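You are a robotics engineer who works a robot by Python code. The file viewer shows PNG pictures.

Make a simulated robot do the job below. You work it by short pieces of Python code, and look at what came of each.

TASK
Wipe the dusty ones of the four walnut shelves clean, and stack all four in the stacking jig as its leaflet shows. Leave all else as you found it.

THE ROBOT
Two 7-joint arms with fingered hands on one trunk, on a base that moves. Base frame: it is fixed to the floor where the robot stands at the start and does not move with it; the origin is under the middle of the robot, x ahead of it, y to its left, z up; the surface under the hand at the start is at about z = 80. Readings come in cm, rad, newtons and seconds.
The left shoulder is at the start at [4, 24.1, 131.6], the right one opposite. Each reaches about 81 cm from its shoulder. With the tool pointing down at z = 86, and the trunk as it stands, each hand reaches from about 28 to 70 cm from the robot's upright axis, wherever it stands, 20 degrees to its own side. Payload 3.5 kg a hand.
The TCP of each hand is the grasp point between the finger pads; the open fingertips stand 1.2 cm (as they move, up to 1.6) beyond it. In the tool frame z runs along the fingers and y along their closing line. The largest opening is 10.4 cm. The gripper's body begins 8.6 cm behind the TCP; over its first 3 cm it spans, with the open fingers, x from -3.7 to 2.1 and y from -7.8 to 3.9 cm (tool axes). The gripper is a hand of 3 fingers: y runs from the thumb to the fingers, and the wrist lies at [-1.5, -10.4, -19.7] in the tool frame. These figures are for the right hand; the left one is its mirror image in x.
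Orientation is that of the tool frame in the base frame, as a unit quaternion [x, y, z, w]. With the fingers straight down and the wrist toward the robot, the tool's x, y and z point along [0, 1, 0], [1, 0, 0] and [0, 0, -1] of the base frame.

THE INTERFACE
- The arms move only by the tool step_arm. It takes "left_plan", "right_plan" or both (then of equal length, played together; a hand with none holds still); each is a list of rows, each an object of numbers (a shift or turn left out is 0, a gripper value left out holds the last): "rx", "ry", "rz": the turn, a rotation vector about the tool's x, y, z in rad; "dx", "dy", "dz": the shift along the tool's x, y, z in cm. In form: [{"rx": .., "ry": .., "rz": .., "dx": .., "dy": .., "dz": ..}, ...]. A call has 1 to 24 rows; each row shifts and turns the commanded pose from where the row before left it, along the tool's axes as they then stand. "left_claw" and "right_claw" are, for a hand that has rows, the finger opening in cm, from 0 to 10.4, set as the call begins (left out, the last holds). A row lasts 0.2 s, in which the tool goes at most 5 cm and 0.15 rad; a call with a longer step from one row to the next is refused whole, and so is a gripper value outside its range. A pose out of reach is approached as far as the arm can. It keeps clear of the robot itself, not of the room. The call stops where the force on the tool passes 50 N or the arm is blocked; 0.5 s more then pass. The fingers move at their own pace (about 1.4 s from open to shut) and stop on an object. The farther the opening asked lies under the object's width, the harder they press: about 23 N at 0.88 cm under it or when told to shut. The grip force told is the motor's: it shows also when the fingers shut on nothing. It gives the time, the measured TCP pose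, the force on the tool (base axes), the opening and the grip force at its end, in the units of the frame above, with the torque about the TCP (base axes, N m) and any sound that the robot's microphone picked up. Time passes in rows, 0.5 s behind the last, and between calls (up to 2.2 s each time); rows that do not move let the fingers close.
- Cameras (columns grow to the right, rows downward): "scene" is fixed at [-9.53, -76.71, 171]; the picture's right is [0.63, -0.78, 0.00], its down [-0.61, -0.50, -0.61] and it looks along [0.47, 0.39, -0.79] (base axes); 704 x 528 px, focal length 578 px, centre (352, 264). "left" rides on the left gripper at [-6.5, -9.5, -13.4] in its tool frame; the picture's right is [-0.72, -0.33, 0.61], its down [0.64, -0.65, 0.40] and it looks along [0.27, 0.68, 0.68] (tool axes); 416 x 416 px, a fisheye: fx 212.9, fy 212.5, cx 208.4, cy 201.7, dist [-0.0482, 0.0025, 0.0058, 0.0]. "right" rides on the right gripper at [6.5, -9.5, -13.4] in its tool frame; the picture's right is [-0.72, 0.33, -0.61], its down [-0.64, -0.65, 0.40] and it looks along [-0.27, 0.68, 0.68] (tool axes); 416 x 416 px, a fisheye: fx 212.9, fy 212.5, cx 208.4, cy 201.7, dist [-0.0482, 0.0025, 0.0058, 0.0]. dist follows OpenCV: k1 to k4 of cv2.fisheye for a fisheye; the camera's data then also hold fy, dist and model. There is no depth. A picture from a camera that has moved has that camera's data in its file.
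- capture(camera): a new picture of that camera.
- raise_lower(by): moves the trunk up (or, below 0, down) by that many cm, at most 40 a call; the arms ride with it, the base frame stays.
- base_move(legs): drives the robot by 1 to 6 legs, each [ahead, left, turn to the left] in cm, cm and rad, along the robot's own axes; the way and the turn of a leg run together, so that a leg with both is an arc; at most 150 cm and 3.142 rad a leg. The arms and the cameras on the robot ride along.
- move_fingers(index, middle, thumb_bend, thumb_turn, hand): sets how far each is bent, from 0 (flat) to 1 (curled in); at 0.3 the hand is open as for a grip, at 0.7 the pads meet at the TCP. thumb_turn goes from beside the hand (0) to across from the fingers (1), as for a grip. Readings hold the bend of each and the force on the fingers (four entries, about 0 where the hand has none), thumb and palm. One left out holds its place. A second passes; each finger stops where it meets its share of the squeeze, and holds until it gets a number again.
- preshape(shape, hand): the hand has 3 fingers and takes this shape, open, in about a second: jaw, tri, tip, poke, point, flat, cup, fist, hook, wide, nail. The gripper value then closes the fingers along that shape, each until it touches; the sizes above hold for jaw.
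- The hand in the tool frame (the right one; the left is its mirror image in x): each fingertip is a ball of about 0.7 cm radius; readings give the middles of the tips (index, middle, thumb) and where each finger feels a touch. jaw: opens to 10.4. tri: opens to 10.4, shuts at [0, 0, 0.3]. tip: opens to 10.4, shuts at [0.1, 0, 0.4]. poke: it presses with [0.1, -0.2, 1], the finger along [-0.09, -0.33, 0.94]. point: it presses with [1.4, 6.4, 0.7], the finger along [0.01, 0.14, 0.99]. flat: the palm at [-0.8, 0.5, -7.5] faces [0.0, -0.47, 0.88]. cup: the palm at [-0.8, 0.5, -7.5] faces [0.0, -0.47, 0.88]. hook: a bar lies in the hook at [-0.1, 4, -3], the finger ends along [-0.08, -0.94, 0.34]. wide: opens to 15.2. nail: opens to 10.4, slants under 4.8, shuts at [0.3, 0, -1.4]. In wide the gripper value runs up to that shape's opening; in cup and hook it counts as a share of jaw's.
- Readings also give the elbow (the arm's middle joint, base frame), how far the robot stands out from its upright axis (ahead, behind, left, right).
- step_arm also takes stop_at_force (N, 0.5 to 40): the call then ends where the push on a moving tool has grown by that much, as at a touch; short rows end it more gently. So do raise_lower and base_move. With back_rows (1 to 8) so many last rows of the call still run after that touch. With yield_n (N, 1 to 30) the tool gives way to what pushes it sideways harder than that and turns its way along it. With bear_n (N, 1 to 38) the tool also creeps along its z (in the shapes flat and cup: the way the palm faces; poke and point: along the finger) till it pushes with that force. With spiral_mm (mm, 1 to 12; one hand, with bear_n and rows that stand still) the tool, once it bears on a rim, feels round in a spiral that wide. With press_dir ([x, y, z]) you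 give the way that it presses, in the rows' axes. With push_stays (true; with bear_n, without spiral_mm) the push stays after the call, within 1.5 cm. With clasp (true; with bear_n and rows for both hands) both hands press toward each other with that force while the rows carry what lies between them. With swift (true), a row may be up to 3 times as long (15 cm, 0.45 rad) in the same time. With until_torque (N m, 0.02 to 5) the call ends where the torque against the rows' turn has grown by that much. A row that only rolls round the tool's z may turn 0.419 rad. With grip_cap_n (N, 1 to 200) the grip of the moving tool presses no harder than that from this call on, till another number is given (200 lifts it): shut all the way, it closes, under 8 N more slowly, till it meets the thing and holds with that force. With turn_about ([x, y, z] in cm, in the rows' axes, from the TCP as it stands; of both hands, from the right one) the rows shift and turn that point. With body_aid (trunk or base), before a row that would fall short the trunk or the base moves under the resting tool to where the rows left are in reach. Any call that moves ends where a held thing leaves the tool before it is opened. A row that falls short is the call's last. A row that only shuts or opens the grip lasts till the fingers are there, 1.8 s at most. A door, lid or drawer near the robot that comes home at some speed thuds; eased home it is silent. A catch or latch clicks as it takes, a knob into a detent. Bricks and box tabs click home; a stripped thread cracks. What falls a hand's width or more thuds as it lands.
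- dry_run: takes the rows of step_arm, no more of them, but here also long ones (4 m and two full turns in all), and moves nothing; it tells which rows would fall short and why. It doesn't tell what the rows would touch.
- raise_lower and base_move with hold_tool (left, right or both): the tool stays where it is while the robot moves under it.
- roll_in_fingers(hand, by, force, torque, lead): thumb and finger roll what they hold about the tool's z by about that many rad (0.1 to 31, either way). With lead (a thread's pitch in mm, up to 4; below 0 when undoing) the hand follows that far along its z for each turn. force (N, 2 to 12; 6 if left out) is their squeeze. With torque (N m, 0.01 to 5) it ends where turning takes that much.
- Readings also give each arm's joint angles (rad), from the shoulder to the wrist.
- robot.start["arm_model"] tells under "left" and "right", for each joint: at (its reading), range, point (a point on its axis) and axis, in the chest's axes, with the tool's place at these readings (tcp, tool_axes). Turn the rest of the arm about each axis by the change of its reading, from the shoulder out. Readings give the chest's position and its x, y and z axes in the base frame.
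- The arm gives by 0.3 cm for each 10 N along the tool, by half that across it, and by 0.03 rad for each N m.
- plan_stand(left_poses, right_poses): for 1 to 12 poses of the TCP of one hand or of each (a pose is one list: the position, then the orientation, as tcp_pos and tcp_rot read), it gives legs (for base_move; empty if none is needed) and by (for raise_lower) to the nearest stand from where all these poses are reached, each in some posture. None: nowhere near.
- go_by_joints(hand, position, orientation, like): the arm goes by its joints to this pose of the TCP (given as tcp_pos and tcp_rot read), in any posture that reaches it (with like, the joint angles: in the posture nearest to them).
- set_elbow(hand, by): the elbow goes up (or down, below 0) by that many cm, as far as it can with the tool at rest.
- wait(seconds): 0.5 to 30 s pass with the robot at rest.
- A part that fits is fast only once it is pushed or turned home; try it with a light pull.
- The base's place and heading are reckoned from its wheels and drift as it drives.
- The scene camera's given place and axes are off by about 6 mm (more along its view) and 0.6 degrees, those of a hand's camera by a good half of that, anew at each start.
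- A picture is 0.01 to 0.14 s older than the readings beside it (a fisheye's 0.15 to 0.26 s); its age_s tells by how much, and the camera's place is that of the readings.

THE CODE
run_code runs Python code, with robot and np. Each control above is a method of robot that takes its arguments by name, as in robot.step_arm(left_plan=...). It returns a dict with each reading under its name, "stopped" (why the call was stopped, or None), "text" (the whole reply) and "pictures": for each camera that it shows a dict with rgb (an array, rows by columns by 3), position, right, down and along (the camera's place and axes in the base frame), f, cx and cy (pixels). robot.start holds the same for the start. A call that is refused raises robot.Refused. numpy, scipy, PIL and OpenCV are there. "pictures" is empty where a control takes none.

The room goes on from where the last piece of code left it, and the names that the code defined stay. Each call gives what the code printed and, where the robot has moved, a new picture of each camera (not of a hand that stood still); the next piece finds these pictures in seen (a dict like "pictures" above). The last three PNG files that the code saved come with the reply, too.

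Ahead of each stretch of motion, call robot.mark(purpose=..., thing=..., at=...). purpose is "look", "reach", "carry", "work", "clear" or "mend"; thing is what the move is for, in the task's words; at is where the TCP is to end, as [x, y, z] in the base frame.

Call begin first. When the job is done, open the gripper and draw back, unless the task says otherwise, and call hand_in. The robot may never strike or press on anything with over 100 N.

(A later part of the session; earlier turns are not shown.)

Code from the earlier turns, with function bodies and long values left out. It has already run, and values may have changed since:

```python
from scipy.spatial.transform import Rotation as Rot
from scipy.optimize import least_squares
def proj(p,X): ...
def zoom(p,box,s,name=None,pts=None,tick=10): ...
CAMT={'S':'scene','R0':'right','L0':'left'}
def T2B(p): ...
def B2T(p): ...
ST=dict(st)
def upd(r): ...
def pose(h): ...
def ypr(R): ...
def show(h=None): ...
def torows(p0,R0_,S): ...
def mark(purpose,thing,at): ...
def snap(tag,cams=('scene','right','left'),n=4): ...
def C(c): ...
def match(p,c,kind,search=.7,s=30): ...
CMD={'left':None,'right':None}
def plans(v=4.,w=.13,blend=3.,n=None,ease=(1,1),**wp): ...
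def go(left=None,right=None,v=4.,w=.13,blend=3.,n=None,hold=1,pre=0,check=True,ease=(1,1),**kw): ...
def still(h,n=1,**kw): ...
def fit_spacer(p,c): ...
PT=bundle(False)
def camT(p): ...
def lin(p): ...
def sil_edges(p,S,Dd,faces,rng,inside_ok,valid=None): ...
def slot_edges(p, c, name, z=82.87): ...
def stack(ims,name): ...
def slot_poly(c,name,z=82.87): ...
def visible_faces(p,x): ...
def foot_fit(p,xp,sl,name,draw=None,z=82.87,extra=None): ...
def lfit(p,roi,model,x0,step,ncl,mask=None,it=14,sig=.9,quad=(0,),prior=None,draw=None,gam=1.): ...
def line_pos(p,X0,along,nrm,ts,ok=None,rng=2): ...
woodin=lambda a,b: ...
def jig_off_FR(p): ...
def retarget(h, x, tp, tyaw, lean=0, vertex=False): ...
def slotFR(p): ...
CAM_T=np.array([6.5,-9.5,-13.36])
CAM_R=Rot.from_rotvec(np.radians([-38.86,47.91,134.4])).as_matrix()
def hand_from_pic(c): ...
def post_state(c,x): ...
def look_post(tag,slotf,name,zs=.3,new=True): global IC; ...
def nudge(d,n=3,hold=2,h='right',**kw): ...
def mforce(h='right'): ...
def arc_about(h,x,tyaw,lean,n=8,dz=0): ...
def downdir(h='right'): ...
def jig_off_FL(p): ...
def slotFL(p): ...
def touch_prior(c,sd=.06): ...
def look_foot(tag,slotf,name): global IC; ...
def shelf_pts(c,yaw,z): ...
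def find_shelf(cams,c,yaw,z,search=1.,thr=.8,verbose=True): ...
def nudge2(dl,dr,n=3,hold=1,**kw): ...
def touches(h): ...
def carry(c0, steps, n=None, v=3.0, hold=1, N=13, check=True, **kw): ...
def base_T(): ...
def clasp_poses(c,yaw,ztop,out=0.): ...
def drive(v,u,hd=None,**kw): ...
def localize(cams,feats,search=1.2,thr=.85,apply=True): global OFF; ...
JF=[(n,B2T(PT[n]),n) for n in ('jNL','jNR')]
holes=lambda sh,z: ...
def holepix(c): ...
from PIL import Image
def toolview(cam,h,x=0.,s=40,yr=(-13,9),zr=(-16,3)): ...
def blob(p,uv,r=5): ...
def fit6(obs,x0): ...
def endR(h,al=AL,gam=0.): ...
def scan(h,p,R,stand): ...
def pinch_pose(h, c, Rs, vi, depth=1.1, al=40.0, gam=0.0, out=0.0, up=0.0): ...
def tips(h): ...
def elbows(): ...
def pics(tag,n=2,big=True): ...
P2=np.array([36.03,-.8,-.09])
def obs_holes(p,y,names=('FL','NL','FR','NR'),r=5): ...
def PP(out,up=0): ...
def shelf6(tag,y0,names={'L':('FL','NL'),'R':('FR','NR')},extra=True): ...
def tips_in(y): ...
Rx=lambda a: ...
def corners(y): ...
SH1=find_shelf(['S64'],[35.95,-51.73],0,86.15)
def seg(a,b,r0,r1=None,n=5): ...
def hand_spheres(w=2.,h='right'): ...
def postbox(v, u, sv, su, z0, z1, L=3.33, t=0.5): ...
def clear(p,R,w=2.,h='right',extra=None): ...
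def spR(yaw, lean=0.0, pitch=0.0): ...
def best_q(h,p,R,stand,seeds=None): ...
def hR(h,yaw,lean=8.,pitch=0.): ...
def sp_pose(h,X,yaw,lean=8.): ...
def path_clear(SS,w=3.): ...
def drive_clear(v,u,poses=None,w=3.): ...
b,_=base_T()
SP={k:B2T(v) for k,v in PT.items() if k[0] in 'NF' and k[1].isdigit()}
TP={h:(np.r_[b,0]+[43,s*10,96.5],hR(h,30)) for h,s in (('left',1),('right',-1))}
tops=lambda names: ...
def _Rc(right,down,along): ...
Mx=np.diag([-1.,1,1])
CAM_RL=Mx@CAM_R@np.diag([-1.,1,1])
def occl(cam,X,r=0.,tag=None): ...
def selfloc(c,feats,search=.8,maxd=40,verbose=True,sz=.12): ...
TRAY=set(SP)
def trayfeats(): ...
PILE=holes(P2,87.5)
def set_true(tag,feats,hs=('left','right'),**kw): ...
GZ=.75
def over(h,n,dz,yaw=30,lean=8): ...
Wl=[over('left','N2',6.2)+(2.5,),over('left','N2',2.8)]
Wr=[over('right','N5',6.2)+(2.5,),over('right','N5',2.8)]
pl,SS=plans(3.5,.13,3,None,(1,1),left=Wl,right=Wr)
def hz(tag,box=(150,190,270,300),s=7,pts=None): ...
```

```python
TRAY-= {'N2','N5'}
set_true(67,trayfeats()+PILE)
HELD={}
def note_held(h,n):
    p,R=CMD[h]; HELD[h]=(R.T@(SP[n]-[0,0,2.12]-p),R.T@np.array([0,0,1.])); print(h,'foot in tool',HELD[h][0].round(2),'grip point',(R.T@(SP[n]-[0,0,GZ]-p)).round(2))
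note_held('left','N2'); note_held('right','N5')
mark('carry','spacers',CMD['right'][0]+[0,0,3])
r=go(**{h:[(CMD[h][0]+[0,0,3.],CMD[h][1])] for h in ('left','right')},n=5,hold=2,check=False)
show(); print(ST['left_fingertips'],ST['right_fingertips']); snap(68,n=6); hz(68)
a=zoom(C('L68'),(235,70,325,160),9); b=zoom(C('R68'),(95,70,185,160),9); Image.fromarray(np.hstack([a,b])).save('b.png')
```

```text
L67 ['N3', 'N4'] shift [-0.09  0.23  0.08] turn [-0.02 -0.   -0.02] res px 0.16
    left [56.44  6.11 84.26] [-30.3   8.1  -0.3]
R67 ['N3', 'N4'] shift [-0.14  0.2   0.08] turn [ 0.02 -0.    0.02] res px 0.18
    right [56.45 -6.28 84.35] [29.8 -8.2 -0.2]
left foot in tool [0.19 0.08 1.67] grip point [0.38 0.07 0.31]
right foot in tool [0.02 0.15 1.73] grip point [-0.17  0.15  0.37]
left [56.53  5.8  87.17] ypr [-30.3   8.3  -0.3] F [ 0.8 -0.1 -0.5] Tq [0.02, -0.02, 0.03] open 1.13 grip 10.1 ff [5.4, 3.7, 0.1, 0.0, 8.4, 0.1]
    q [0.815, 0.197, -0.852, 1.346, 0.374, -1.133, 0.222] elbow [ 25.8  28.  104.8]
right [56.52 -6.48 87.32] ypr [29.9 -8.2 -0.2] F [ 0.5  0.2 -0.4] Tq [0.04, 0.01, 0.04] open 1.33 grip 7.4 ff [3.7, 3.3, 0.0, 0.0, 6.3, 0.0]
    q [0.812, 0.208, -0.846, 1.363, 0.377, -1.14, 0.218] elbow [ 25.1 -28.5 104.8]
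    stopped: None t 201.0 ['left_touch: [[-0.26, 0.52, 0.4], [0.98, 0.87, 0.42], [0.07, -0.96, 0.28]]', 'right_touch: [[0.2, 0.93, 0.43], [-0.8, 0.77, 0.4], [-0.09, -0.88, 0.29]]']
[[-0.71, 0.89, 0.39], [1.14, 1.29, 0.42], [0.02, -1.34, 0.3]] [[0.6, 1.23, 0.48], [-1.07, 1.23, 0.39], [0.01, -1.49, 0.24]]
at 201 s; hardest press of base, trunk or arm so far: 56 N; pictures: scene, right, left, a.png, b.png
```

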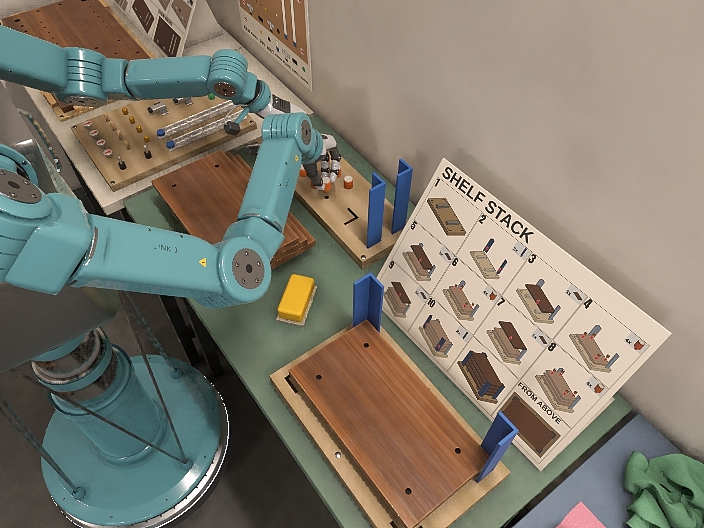

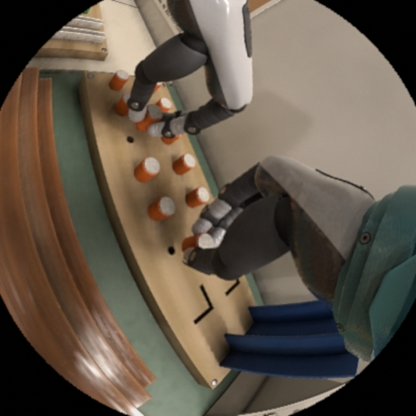

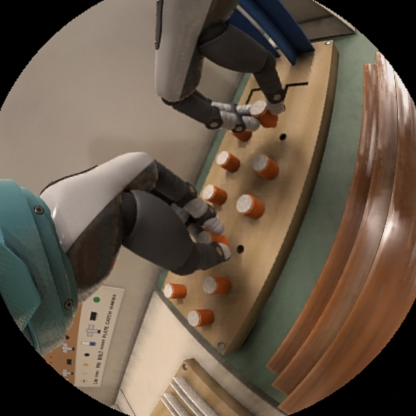

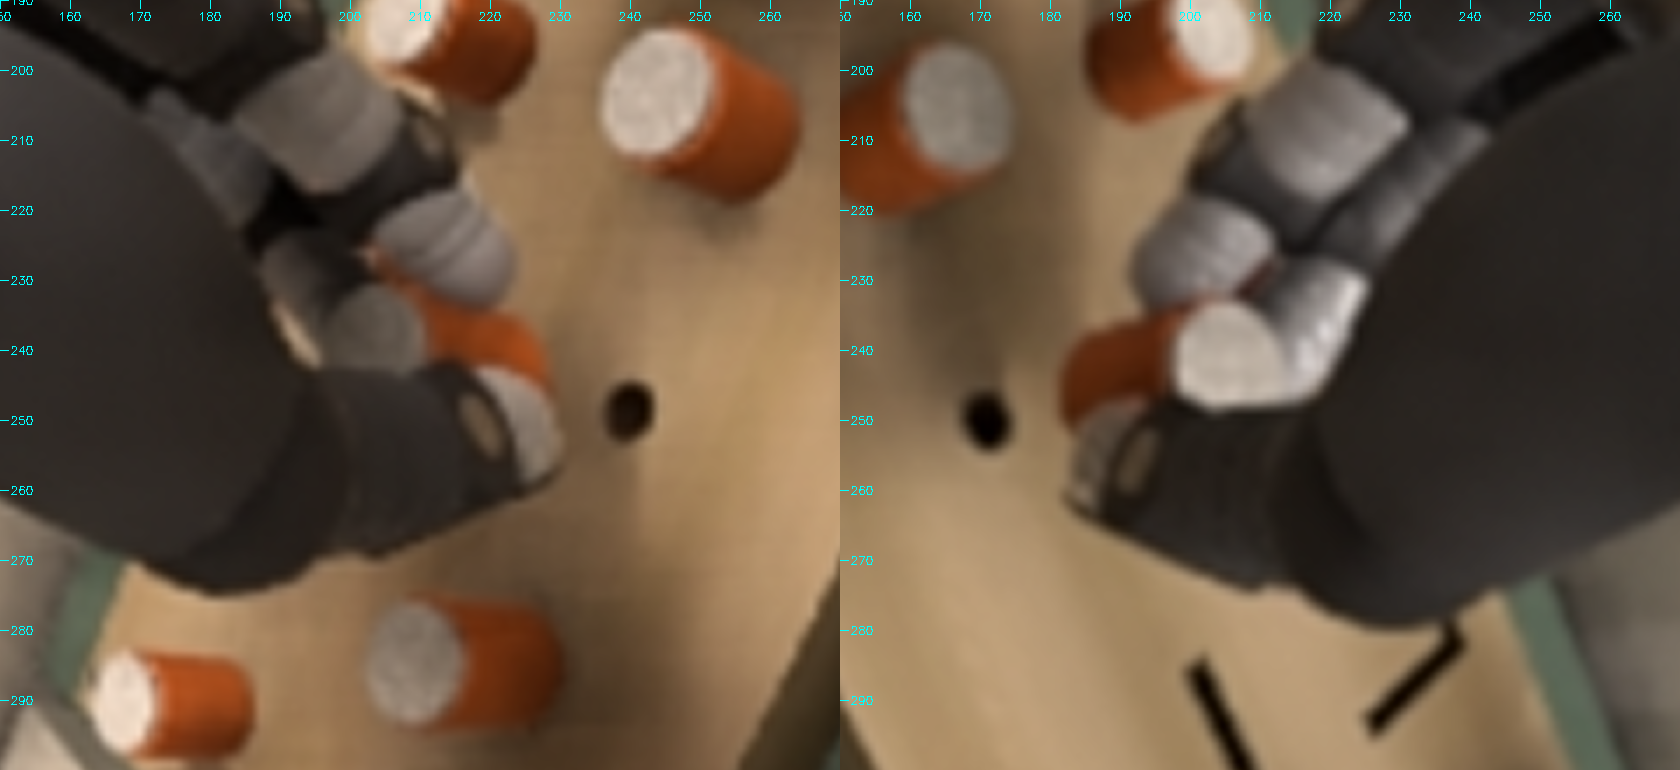

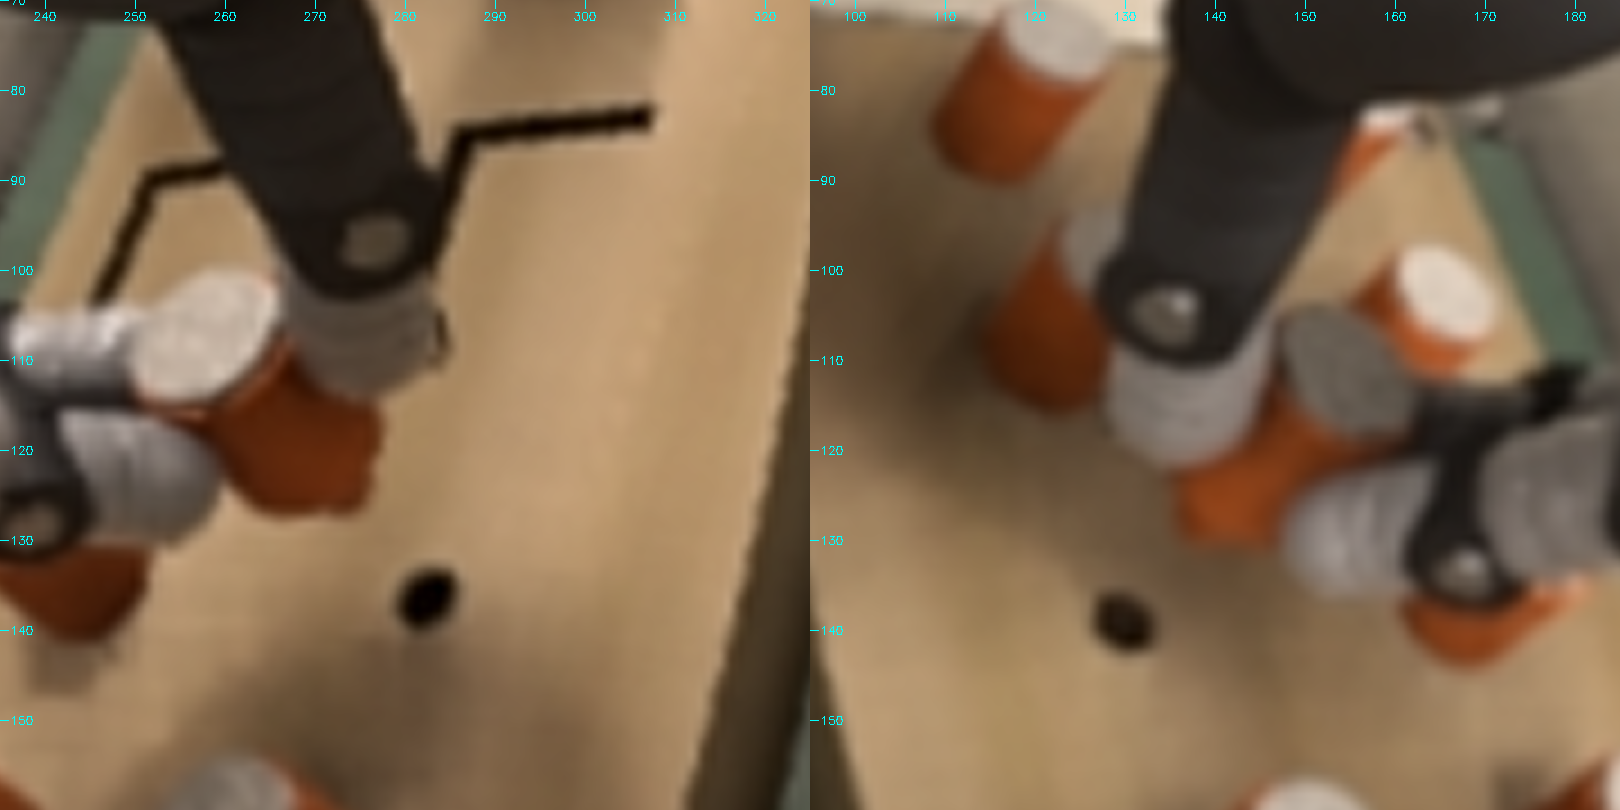

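```python
TH_=lambda names:[('h'+n,np.r_[SP[n][:2],82.63],'hole') for n in names]
def trayfeats(): return [(n,SP[n],'top') for n in sorted(TRAY)]+TH_([n for n in SP if n not in TRAY])
set_true(68,trayfeats()+PILE)
b,_=base_T()
def travel(z,yaw=48,rel=42,half=10.9):
    b,_=base_T(); return {h:(np.array([b[0]+rel,b[1]+s*half,z]),hR(h,yaw)) for h,s in (('left',1),('right',-1))}
TP=travel(92.)
W={h:[(CMD[h][0]+[-3,0,4.2],CMD[h][1],3.),TP[h]] for h in TP}
pl,SS=plans(4,.13,3,None,(1,1),**W); path_clear(SS,1.6); drive_clear(-14,-51.7,TP,1.6)
mark('carry','spacers',[28,-62.6,92])
r=go(**W,v=4,hold=0); elbows()
drive(-14,-51.7,0); show(); elbows(); pics(69,4)
J1=holes(SH1,86.15)
localize(['L69','R69'],J1+JF); set_true(69,J1+JF)
```

```text
L68 ['N0', 'N1', 'N3', 'N4', 'hN2', 'hN5'] shift [-0.31  0.23  0.22] turn [-0.05 -0.01  0.24] res px 0.26
    left [56.3   6.17 87.34] [-30.2   8.1  -0.3]
R68 ['N3', 'N4', 'hN2', 'hN5'] shift [-0.09  0.13  0.06] turn [-0.08  0.01  0.24] res px 0.28
    right [56.38 -6.31 87.45] [30.1 -8.2 -0.2]
left min clearance (11.59, 'wall') row 0 [55.5  6.2 88.5]
right min clearance (9.98, 'C') row 0 [55.6 -6.3 88.6]
hand-hand 3.27
left min clearance (7.61, 'FL') row 24 [ 30.2 -31.9  92. ]
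right min clearance (3.24, 'FL') row 15 [ 34.3 -37.6  92. ]
hand-hand 11.93
elbows rel. base [array([ 19.,  40., 104.]), array([ 19., -40., 104.])] ['hardest press of base, trunk or arm so far: 56 N']
base (array([-14.2520711 , -51.84941025]), np.float64(0.2580251303295912)) None t 205.8
left [ 28.34 -41.1   91.69] ypr [-47.1   8.1  -0.2] F [ 0.7 -0.4 -0.3] Tq [0.02, 0.0, 0.02] open 1.19 grip 9.7 ff [5.2, 4.6, 0.0, 0.1, 8.8, 0.1]
    q [0.581, 0.613, -0.829, 2.126, 0.572, -1.306, 0.164] elbow [  4.9 -12.3 104.2]
right [ 28.41 -62.89  92.08] ypr [48.7 -7.9  0.4] F [-0.3 -0.8  0.2] Tq [0.02, -0.03, -0.01] open 1.18 grip 6.6 ff [3.4, 3.6, 0.1, 0.0, 5.9, 0.1]
    q [0.572, 0.634, -0.813, 2.14, 0.599, -1.288, 0.141] elbow [  5.1 -92.  104.5]
    stopped: None t 205.8 ['left_touch: [[-0.35, 0.49, 0.31], [0.97, 0.76, 0.29], [0.12, -0.88, 0.32]]', 'right_touch: [[0.33, 0.88, 0.47], [-0.77, 0.74, 0.45], [-0.13, -1.03, 0.26]]']
elbows rel. base [array([ 19.,  39., 104.]), array([ 19., -40., 105.])] ['hardest press of base, trunk or arm so far: 56 N']
   R69 FL [-0.04 -0.84] 0.89
   R69 NL [-0.17 -0.83] 0.9
shift [0.11 0.83] turn 0.05 res 0.06
L69 ['NL'] shift [-0.    0.64 -0.  ] turn [0. 0. 0.] res px 0.02
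    left [ 28.35 -39.81  91.93] [-47.    8.1  -0.3]
R69 ['FL', 'NL'] shift [ 0.11  0.09 -0.05] turn [-0.03  0.03  0.05] res px 0.23
    right [ 28.58 -61.93  91.95] [48.8 -7.9  0.4]
at 206 s; hardest press of base, trunk or arm so far: 56 N; pictures: scene, right, left, s.png, h.png
```

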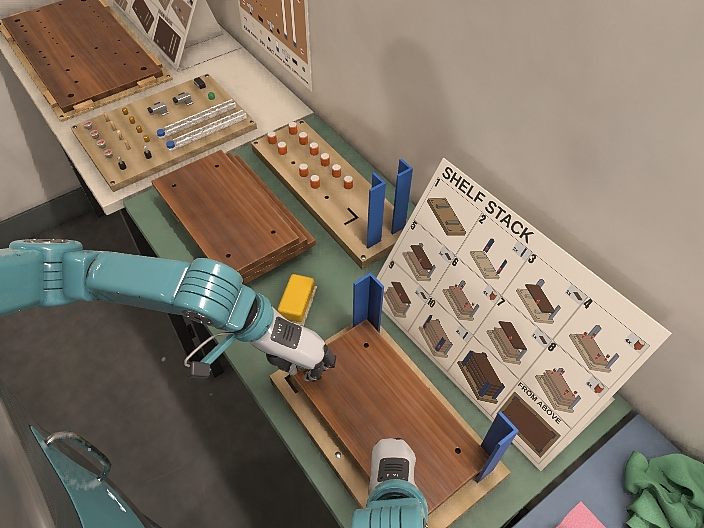

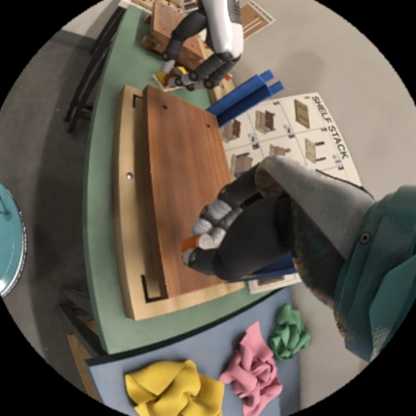

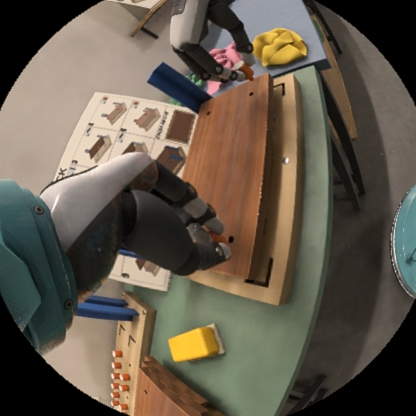

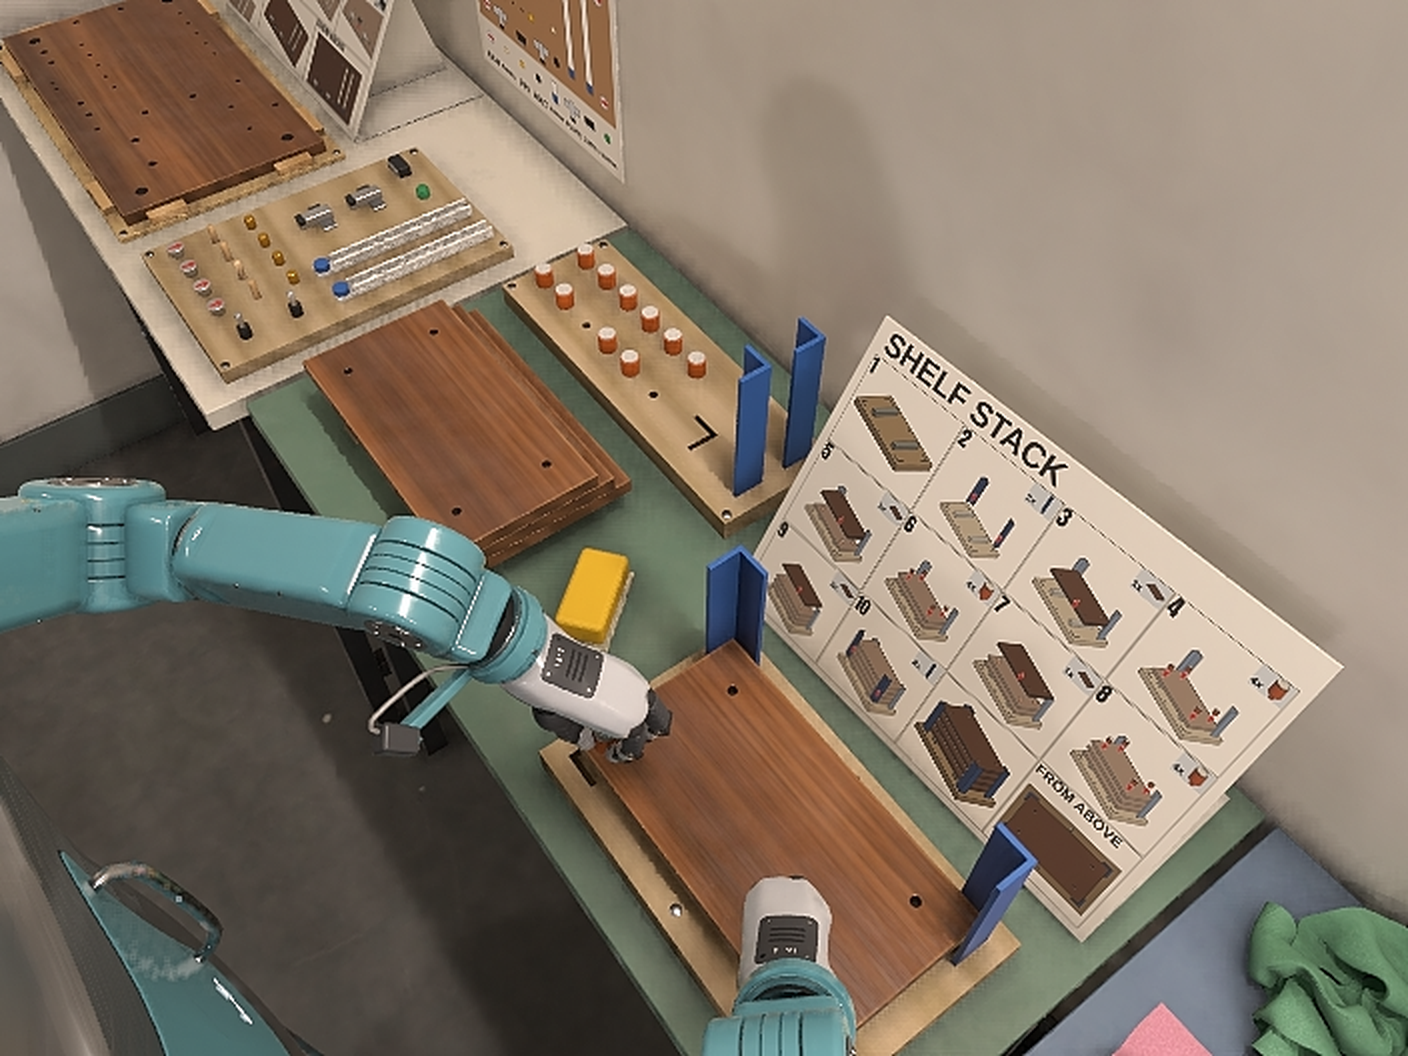

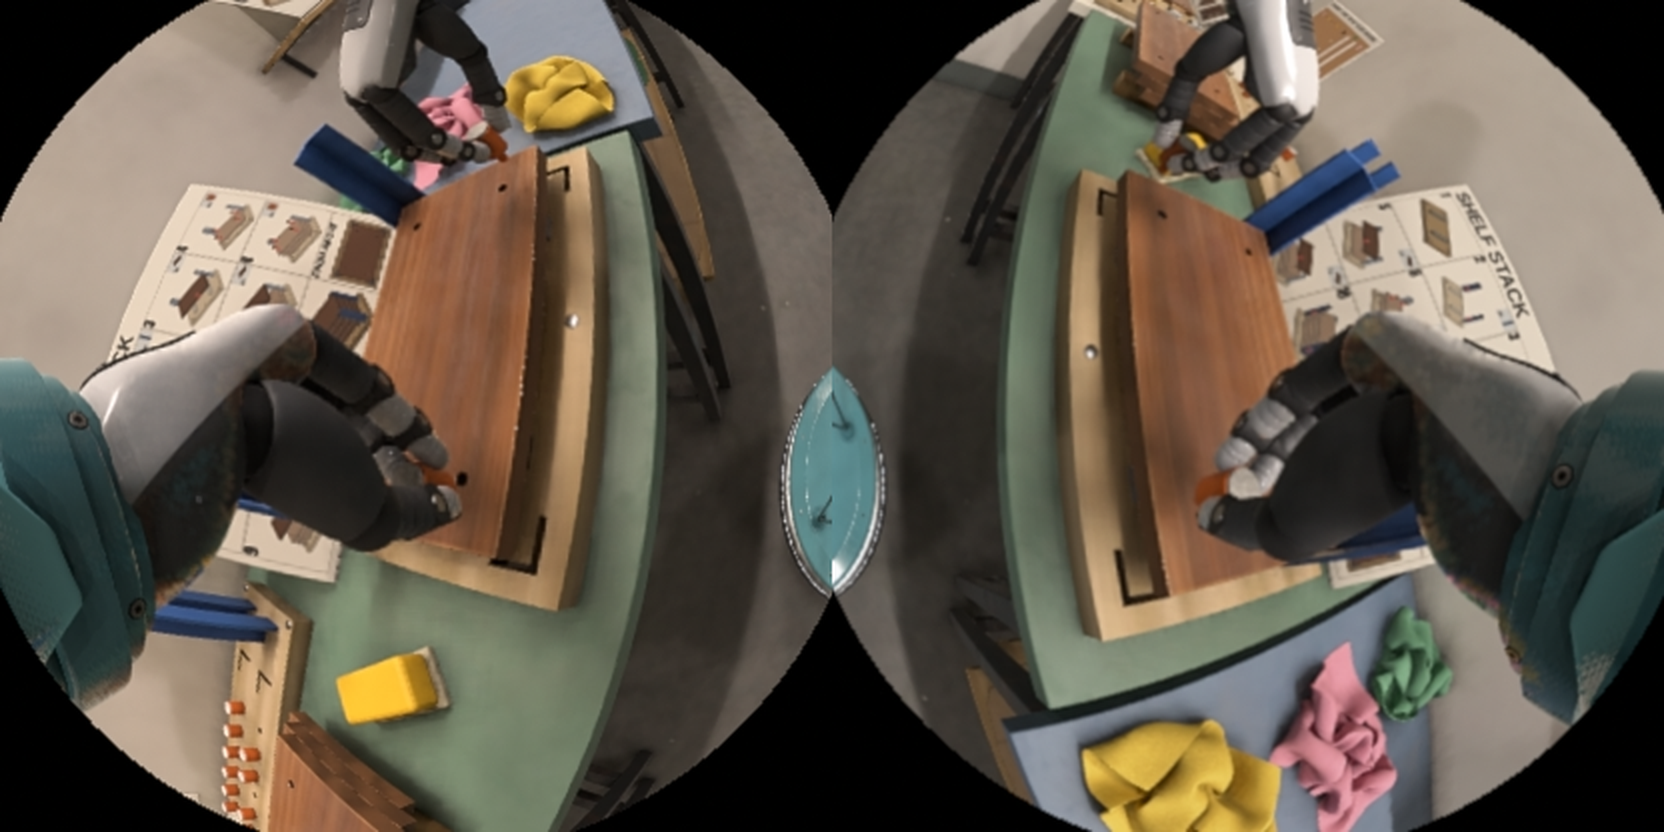

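```python
def hole_px(p,X,search=1.5):
    # darkest small blob near the expected place; returns pixel and contrast
    q,sc=match(p,X,'hole',search)
    if sc<.6: return None
    uv=proj(p,T2B(q)); return uv,q,sc
def selfloc(c,feats,search=1.3,maxd=42,verbose=True,sz=.12,sxy=.8,only=None):
    p=C(c); obs=[]; h=CAMT[c]
    for n,X,kind in feats:
        X=np.array(X,float); uv=proj(p,T2B(X))
        if np.hypot(uv[0]-208,uv[1]-202)>200 or not(10<uv[0]<406 and 10<uv[1]<406) or np.linalg.norm(T2B(X)-p['position'])>maxd: continue
        if kind=='top':
            if occl(p,X,.9) or occl(p,X-[0,0,1.6],.7): continue
            q,sc=match(p,X,'top',search)
            if sc<.6: continue
            q,r=fit_spacer(p,q)
            if r>17: continue
        else:
            if occl(p,X,.1): continue
            q,sc=match(p,X,kind,search)
            if sc<(.72 if kind=='hole' else .85): continue
        obs.append((n,X,proj(p,T2B(q)),q))
    p0,R0=hand_from_pic(c)
    if not obs: print(c,'no features'); return p0,R0
    X=np.array([o[1] for o in obs]); UV=np.array([o[2] for o in obs])
    def f(y):
        Xc=Rot.from_rotvec(y[3:]).inv().apply(X-p0-y[:3])+p0
        return np.r_[(proj(p,T2B(Xc))-UV).ravel()/.3,y[:2]/sxy,y[2]/sz,y[3:5]/.003,y[5]/.005]
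    so=least_squares(f,np.zeros(6),loss='soft_l1',x_scale=[1,1,1,.03,.03,.03]); y=so.x
    if verbose: print(c,[o[0] for o in obs],'shift',y[:3].round(2),'turn',np.degrees(y[3:]).round(2),'res px',(np.abs(so.fun[:-6]).reshape(-1,2).max(1)*.3).round(1))
    return p0+y[:3],Rot.from_rotvec(y[3:]).as_matrix()@R0
set_true(69,J1+JF)
zoom(C('L69'),(215,50,275,110),12,'a.png')
```

```text
L69 ['NL', 'FR', 'NR'] shift [ 0.13  0.61 -0.14] turn [0.04 0.05 0.22] res px [0.1 0.1 0.2]
    left [ 28.47 -39.84  91.8 ] [-46.8   8.1  -0.4]
R69 ['FL', 'NL'] shift [ 0.14  0.11 -0.06] turn [-0.04  0.03  0.06] res px [0.2 0.1]
    right [ 28.6  -61.9   91.93] [48.8 -7.9  0.4]
at 206 s; hardest press of base, trunk or arm so far: 56 N; pictures: a.png
```

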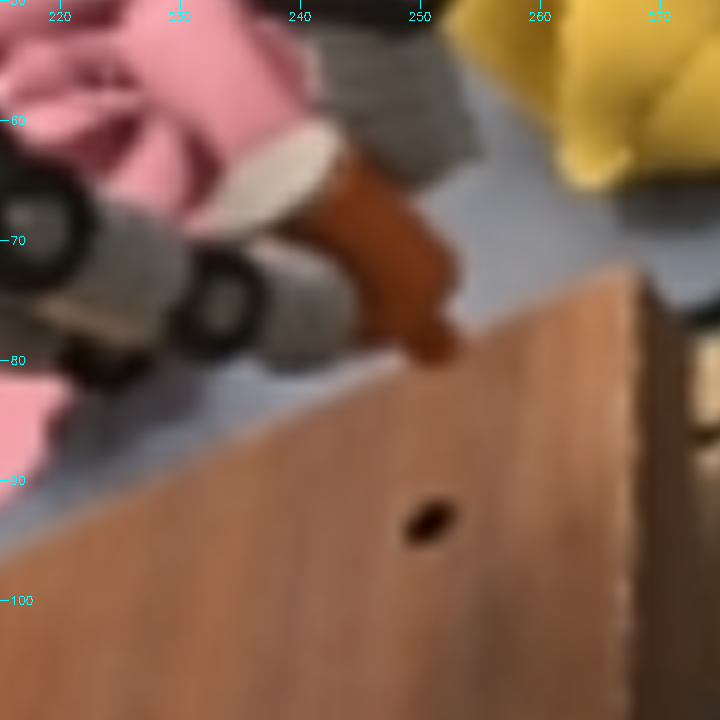

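```python
def foot_pose(h,X,up,yaw=48,lean=8):
    R=hR(h,yaw,lean); return np.array(X)+[0,0,up]-R@HELD[h][0],R
HH={'left':'FL','right':'FR'}; HP_=shelf_pts(SH1[:2],SH1[2],86.15)
W={h:[(foot_pose(h,HP_[HH[h]],3.6)[0]+[-3,0,0],hR(h,48),2.),foot_pose(h,HP_[HH[h]],2.3)] for h in HH}
pl,SS=plans(3.2,.13,3,None,(1,1),**W); path_clear(SS,1.6)
mark('carry','spacers',foot_pose('right',HP_['FR'],0)[0])
r=go(**W,v=3.2,hold=2); show(); elbows(); snap(70,n=6); set_true(70,J1+JF,search=.7)
for h in HH: print(h,'foot - hole',(CMD[h][0]+CMD[h][1]@HELD[h][0]-HP_[HH[h]]).round(2),'tilt',np.degrees(CMD[h][1]@HELD[h][1])[:2].round(1))
hz(70)
```

```text
left min clearance (1.81, 'FL') row 5 [ 40.4 -40.8  90.1]
right min clearance (1.63, 'FR') row 5 [ 40.7 -62.6  90.2]
hand-hand 11.88
left [ 40.4  -41.19  89.98] ypr [-47.9   8.1   0.1] F [-0.2 -0.5 -0.2] Tq [0.01, -0.04, -0.02] open 1.15 grip 9.1 ff [5.2, 4.8, 0.0, 0.0, 8.5, 0.1]
    q [0.801, 0.419, -0.838, 1.58, 0.712, -1.133, -0.108] elbow [ 11.3 -16.3 105.9]
right [ 40.7  -62.55  90.33] ypr [47.8 -8.  -0.1] F [-0.7 -0.3 -0.3] Tq [0.02, -0.01, 0.0] open 1.21 grip 7.1 ff [3.4, 4.2, 0.1, 0.1, 6.1, 0.0]
    q [0.789, 0.471, -0.81, 1.606, 0.744, -1.136, -0.122] elbow [ 11.2 -86.8 105.9]
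    stopped: None t 207.7 ['left_touch: [[-0.32, 0.5, 0.43], [0.86, 0.73, 0.25], [0.07, -0.79, 0.36]]', 'right_touch: [[0.29, 0.78, 0.48], [-0.74, 0.79, 0.35], [-0.09, -1.04, 0.26]]']
elbows rel. base [array([ 25.,  35., 106.]), array([ 25., -35., 106.])] ['hardest press of base, trunk or arm so far: 56 N']
L70 ['FL', 'NL', 'FR', 'NR'] shift [-0.12 -0.17  0.01] turn [-0.03 -0.01  0.13] res px [0.1 0.  0.2 0.2]
    left [ 40.22 -41.35  90.03] [-47.8   8.    0. ]
R70 ['FL', 'NL', 'FR', 'NR'] shift [ 0.02 -0.38 -0.12] turn [-0.05  0.05 -0.06] res px [0.2 0.1 0.1 0.1]
    right [ 40.61 -62.96  90.16] [47.9 -7.9 -0.1]
left foot - hole [-0.19 -0.51  2.25] tilt [-0.1  0.3]
right foot - hole [-0.11 -0.37  2.29] tilt [ 0.1 -0.2]
at 208 s; hardest press of base, trunk or arm so far: 56 N; pictures: scene, right, left, a.png
```

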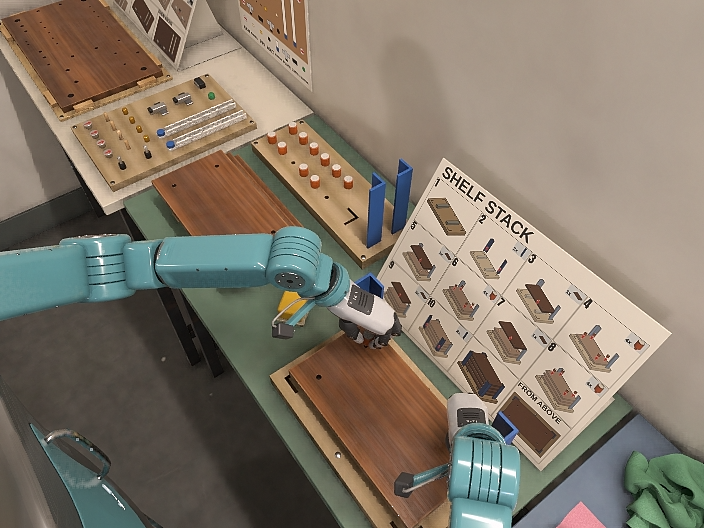

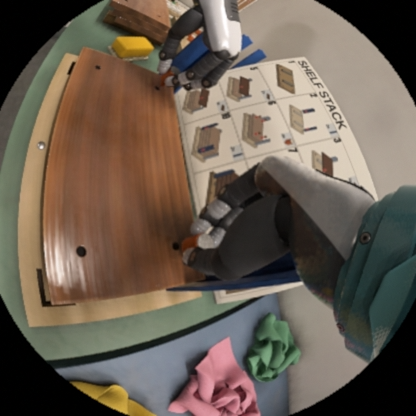

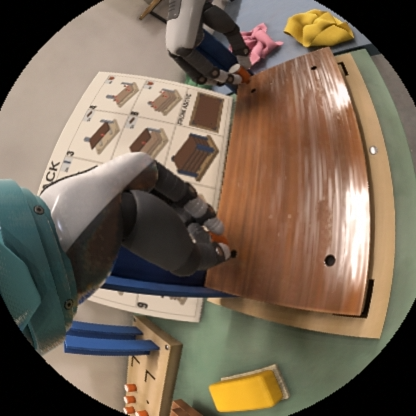

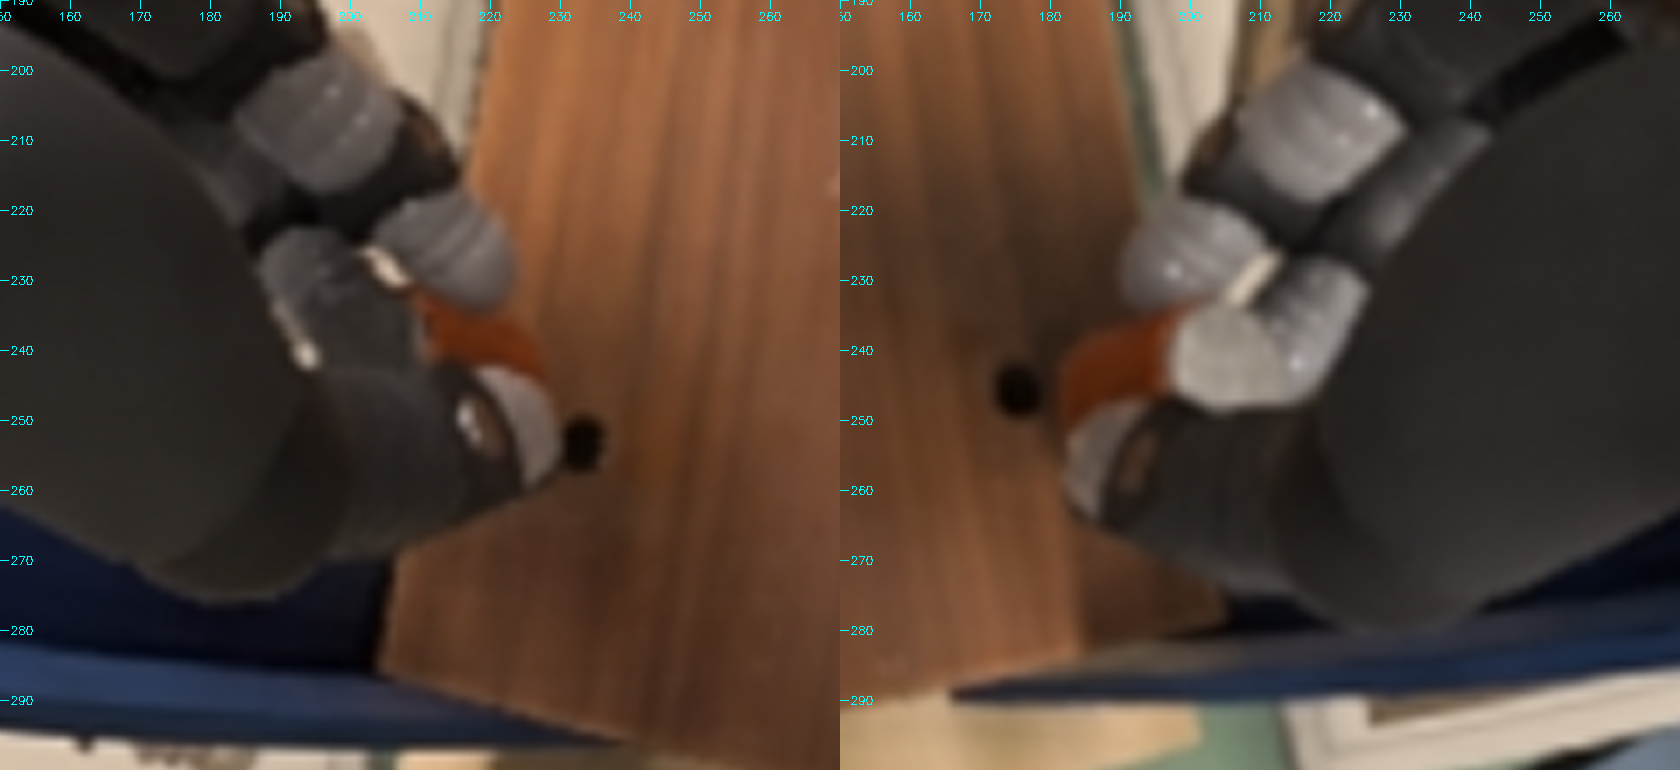

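```python
def insert(HH,HP_,yaw=48,lean=8,u0=1.05,u1=-.08,n0=3,n1=6,F=3.):
    pl={}
    for h in HH:
        p0,R0=CMD[h]; top=np.array(HP_[HH[h]])-R0@HELD[h][0]
        S=[(p0+(top+[0,0,u0]-p0)*np.array([a,a,c]),R0) for a,c in zip(np.minimum(1,(np.arange(n0)+1)/(n0-1)),(np.arange(n0)+1)/n0)]
        S+=[(top+[0,0,u],R0) for u in np.linspace(u0,u1,n1+1)[1:]]
        pl[h+'_plan']=torows(p0,R0,S)+[{'dx':0.}]*2; CMD[h]=None
    return upd(robot.step_arm(**pl,stop_at_force=F))
z0={h:CMD[h][0][2]-pose(h)[0][2] for h in HH}
mark('work','spacers',foot_pose('right',HP_['FR'],0)[0])
r=insert(HH,HP_); show(); print(mforce('left'),mforce('right')); snap(71,n=6); set_true(71,J1+JF,search=.9)
for h in HH: print(h,'foot - hole',(CMD[h][0]+CMD[h][1]@HELD[h][0]-HP_[HH[h]]).round(2))
hz(71)
a=zoom(C('L71'),(210,55,280,125),11); b=zoom(C('R71'),(135,55,205,125),11); Image.fromarray(np.hstack([a,b])).save('b.png')
```

```text
left [ 40.51 -40.73  88.91] ypr [-47.9   8.1   0.1] F [ 0.8 -0.6  1. ] Tq [0.02, -0.04, 0.03] open 1.14 grip 10.3 ff [5.3, 4.8, 0.0, 0.1, 8.8, 0.1]
    q [0.787, 0.421, -0.84, 1.552, 0.714, -1.1, -0.131] elbow [ 10.7 -16.5 105.4]
right [ 40.67 -62.32  89.21] ypr [47.8 -8.  -0.1] F [-0.   0.9  0.3] Tq [0.01, 0.02, 0.01] open 1.28 grip 8.1 ff [4.6, 5.4, 0.0, 0.0, 7.7, 0.0]
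    q [0.778, 0.454, -0.82, 1.574, 0.726, -1.107, -0.131] elbow [ 11.2 -86.5 105.7]
    stopped: stopped in row 5 (right hand): the force on the tool changed by as much as was asked; the commanded pose now lies on the row's line, as far along as the tool got t 209.3 ['left_touch: [[-0.27, 0.53, 0.4], [0.9, 0.76, 0.31], [0.04, -0.91, 0.32]]', 'right_touch: [[0.2, 0.91, 0.39], [-0.81, 0.84, 0.3], [-0.14, -0.95, 0.29]]']
None None
L71 ['NL', 'FR', 'NR'] shift [-0.27 -0.2  -0.07] turn [ 0.03 -0.02  0.03] res px [0.  0.3 0.4]
    left [ 40.44 -40.92  88.92] [-47.9   8.1   0.1]
R71 ['FL', 'NL', 'NR'] shift [-0.01 -0.4  -0.12] turn [-0.1   0.06  0.07] res px [0.4 0.2 0. ]
    right [ 40.69 -62.55  88.94] [47.9 -8.  -0.3]
left foot - hole [ 0.03 -0.08  1.14]
right foot - hole [-0.04  0.04  1.07]
at 209 s; hardest press of base, trunk or arm so far: 56 N; pictures: scene, right, left, a.png, b.png
```

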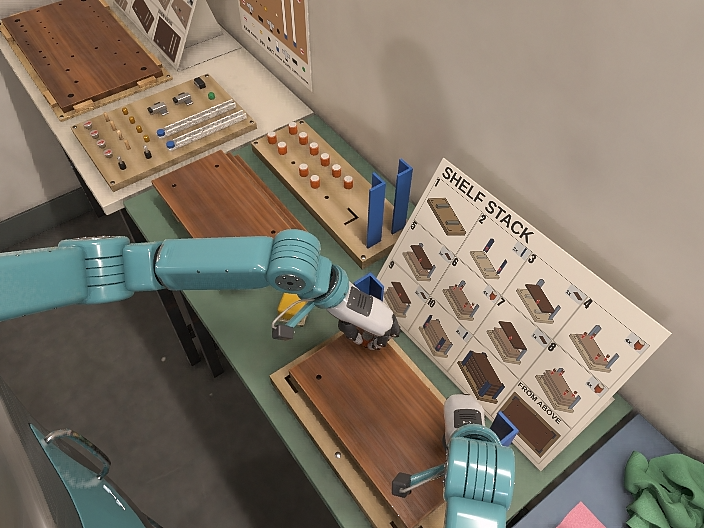

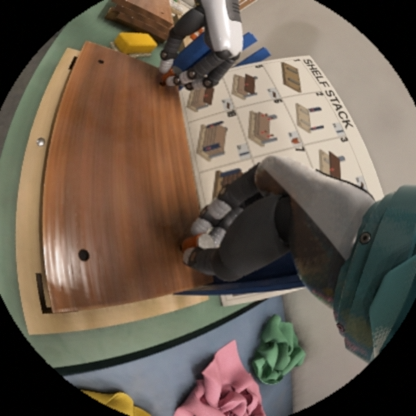

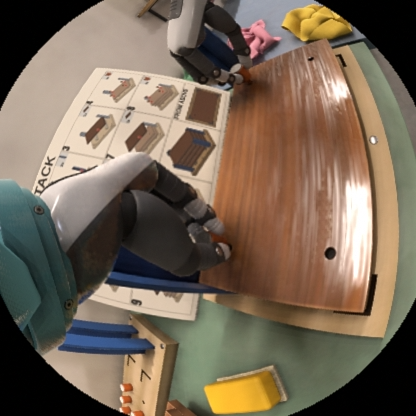

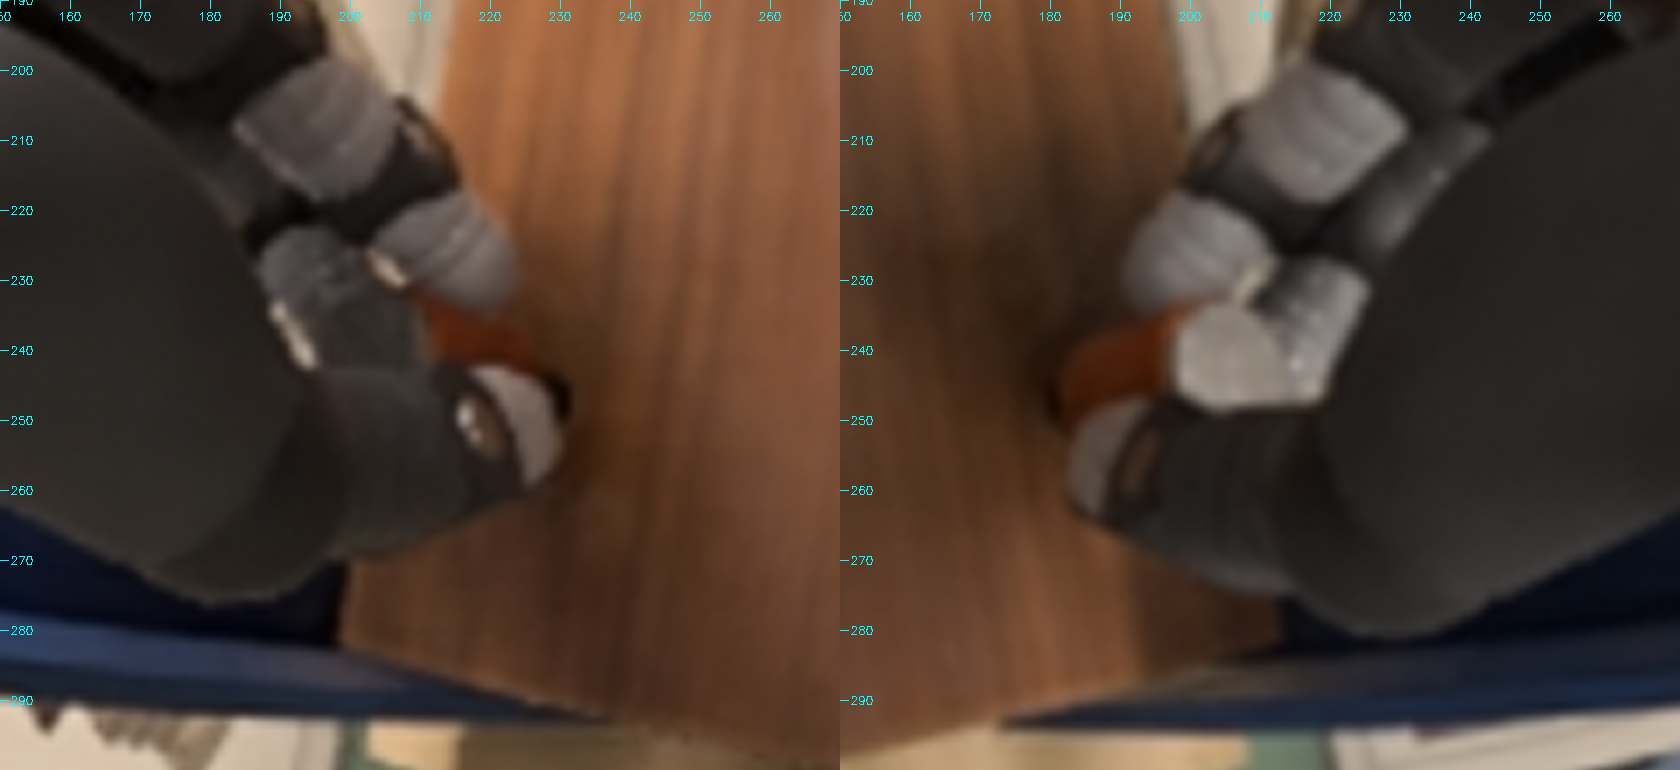

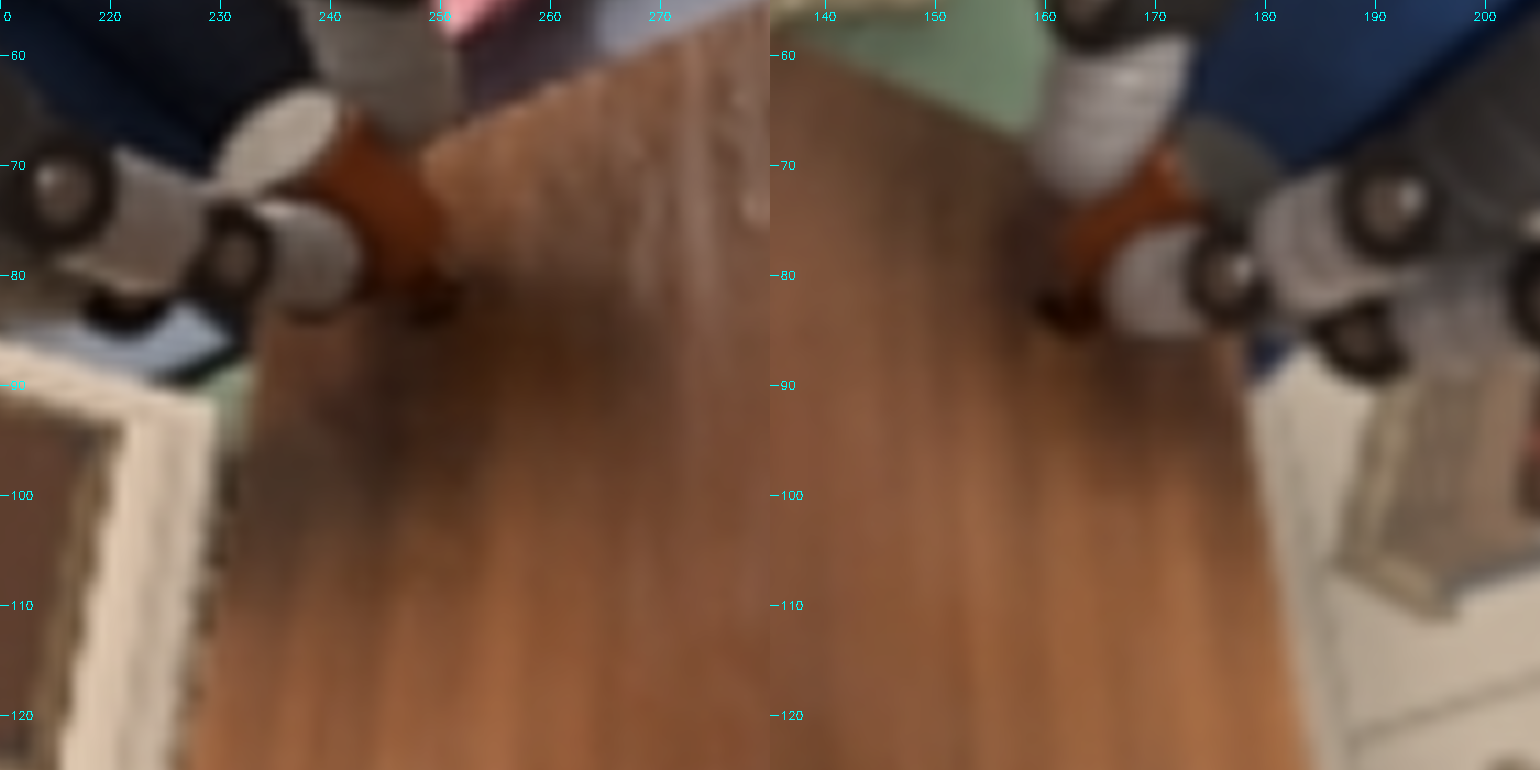

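```python
def down(hs,d,n=6,F=5.,lat=None):
    pl={}
    for h in hs:
        p0,R0=pose(h); l=np.zeros(3) if lat is None else np.r_[lat[h],0]; dd=d[h] if isinstance(d,dict) else d
        S=[(p0+l+[0,0,-dd*(k+1)/n],R0) for k in range(n)]
        pl[h+'_plan']=torows(p0,R0,S)+[{'dx':0.}]*3; CMD[h]=None
    return upd(robot.step_arm(**pl,stop_at_force=F))
r=down(['left','right'],{'left':1.2,'right':1.15},6,5.,{'left':[-.02,.06],'right':[.02,-.02]})
show(); print([l for l in r['text'].split('\n') if 'mean' in l]); snap(72,n=6); set_true(72,J1+JF,search=.9)
for h in HH: print(h,'foot - hole',(CMD[h][0]+CMD[h][1]@HELD[h][0]-HP_[HH[h]]).round(2))
hz(72)
a=zoom(C('L72'),(210,55,280,125),11); b=zoom(C('R72'),(135,55,205,125),11); Image.fromarray(np.hstack([a,b])).save('b.png')
```

```text
left [ 40.55 -40.72  88.88] ypr [-47.9   8.1   0.1] F [-0.7 -1.8  2.2] Tq [0.0, -0.02, -0.03] open 1.18 grip 9.7 ff [5.4, 5.0, 0.0, 0.0, 8.9, 0.0]
    q [0.787, 0.421, -0.84, 1.548, 0.714, -1.096, -0.133] elbow [ 10.7 -16.5 105.4]
right [ 40.71 -62.34  89.19] ypr [47.7 -8.1 -0.1] F [1.7 0.6 2.6] Tq [-0.02, 0.0, 0.0] open 1.27 grip 9.4 ff [5.5, 6.3, 0.0, 0.0, 9.1, 0.0]
    q [0.778, 0.454, -0.82, 1.573, 0.728, -1.105, -0.133] elbow [ 11.2 -86.5 105.7]
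    stopped: stopped in row 3 (left hand): the force on the tool changed by as much as was asked; the commanded pose now lies on the row's line, as far along as the tool got t 210.5 ['left_touch: [[-0.28, 0.54, 0.39], [0.93, 0.76, 0.33], [0.09, -0.87, 0.32]]', 'right_touch: [[0.32, 0.8, 0.38], [-0.73, 0.88, 0.38], [-0.07, -1.05, 0.32]]']
[]
L72 ['NL', 'FR', 'NR'] shift [-0.23 -0.19 -0.08] turn [ 0.03 -0.03  0.12] res px [0.1 0.2 0.3]
    left [ 40.51 -40.91  88.88] [-47.8   8.1   0.2]
R72 ['FL', 'NL', 'NR'] shift [-0.01 -0.38 -0.13] turn [-0.11  0.07  0.06] res px [0.5 0.2 0. ]
    right [ 40.72 -62.54  88.91] [47.9 -8.  -0.3]
left foot - hole [ 0.1  -0.07  1.1 ]
right foot - hole [-0.01  0.04  1.04]
at 210 s; hardest press of base, trunk or arm so far: 56 N; pictures: scene, a.png, b.png
```

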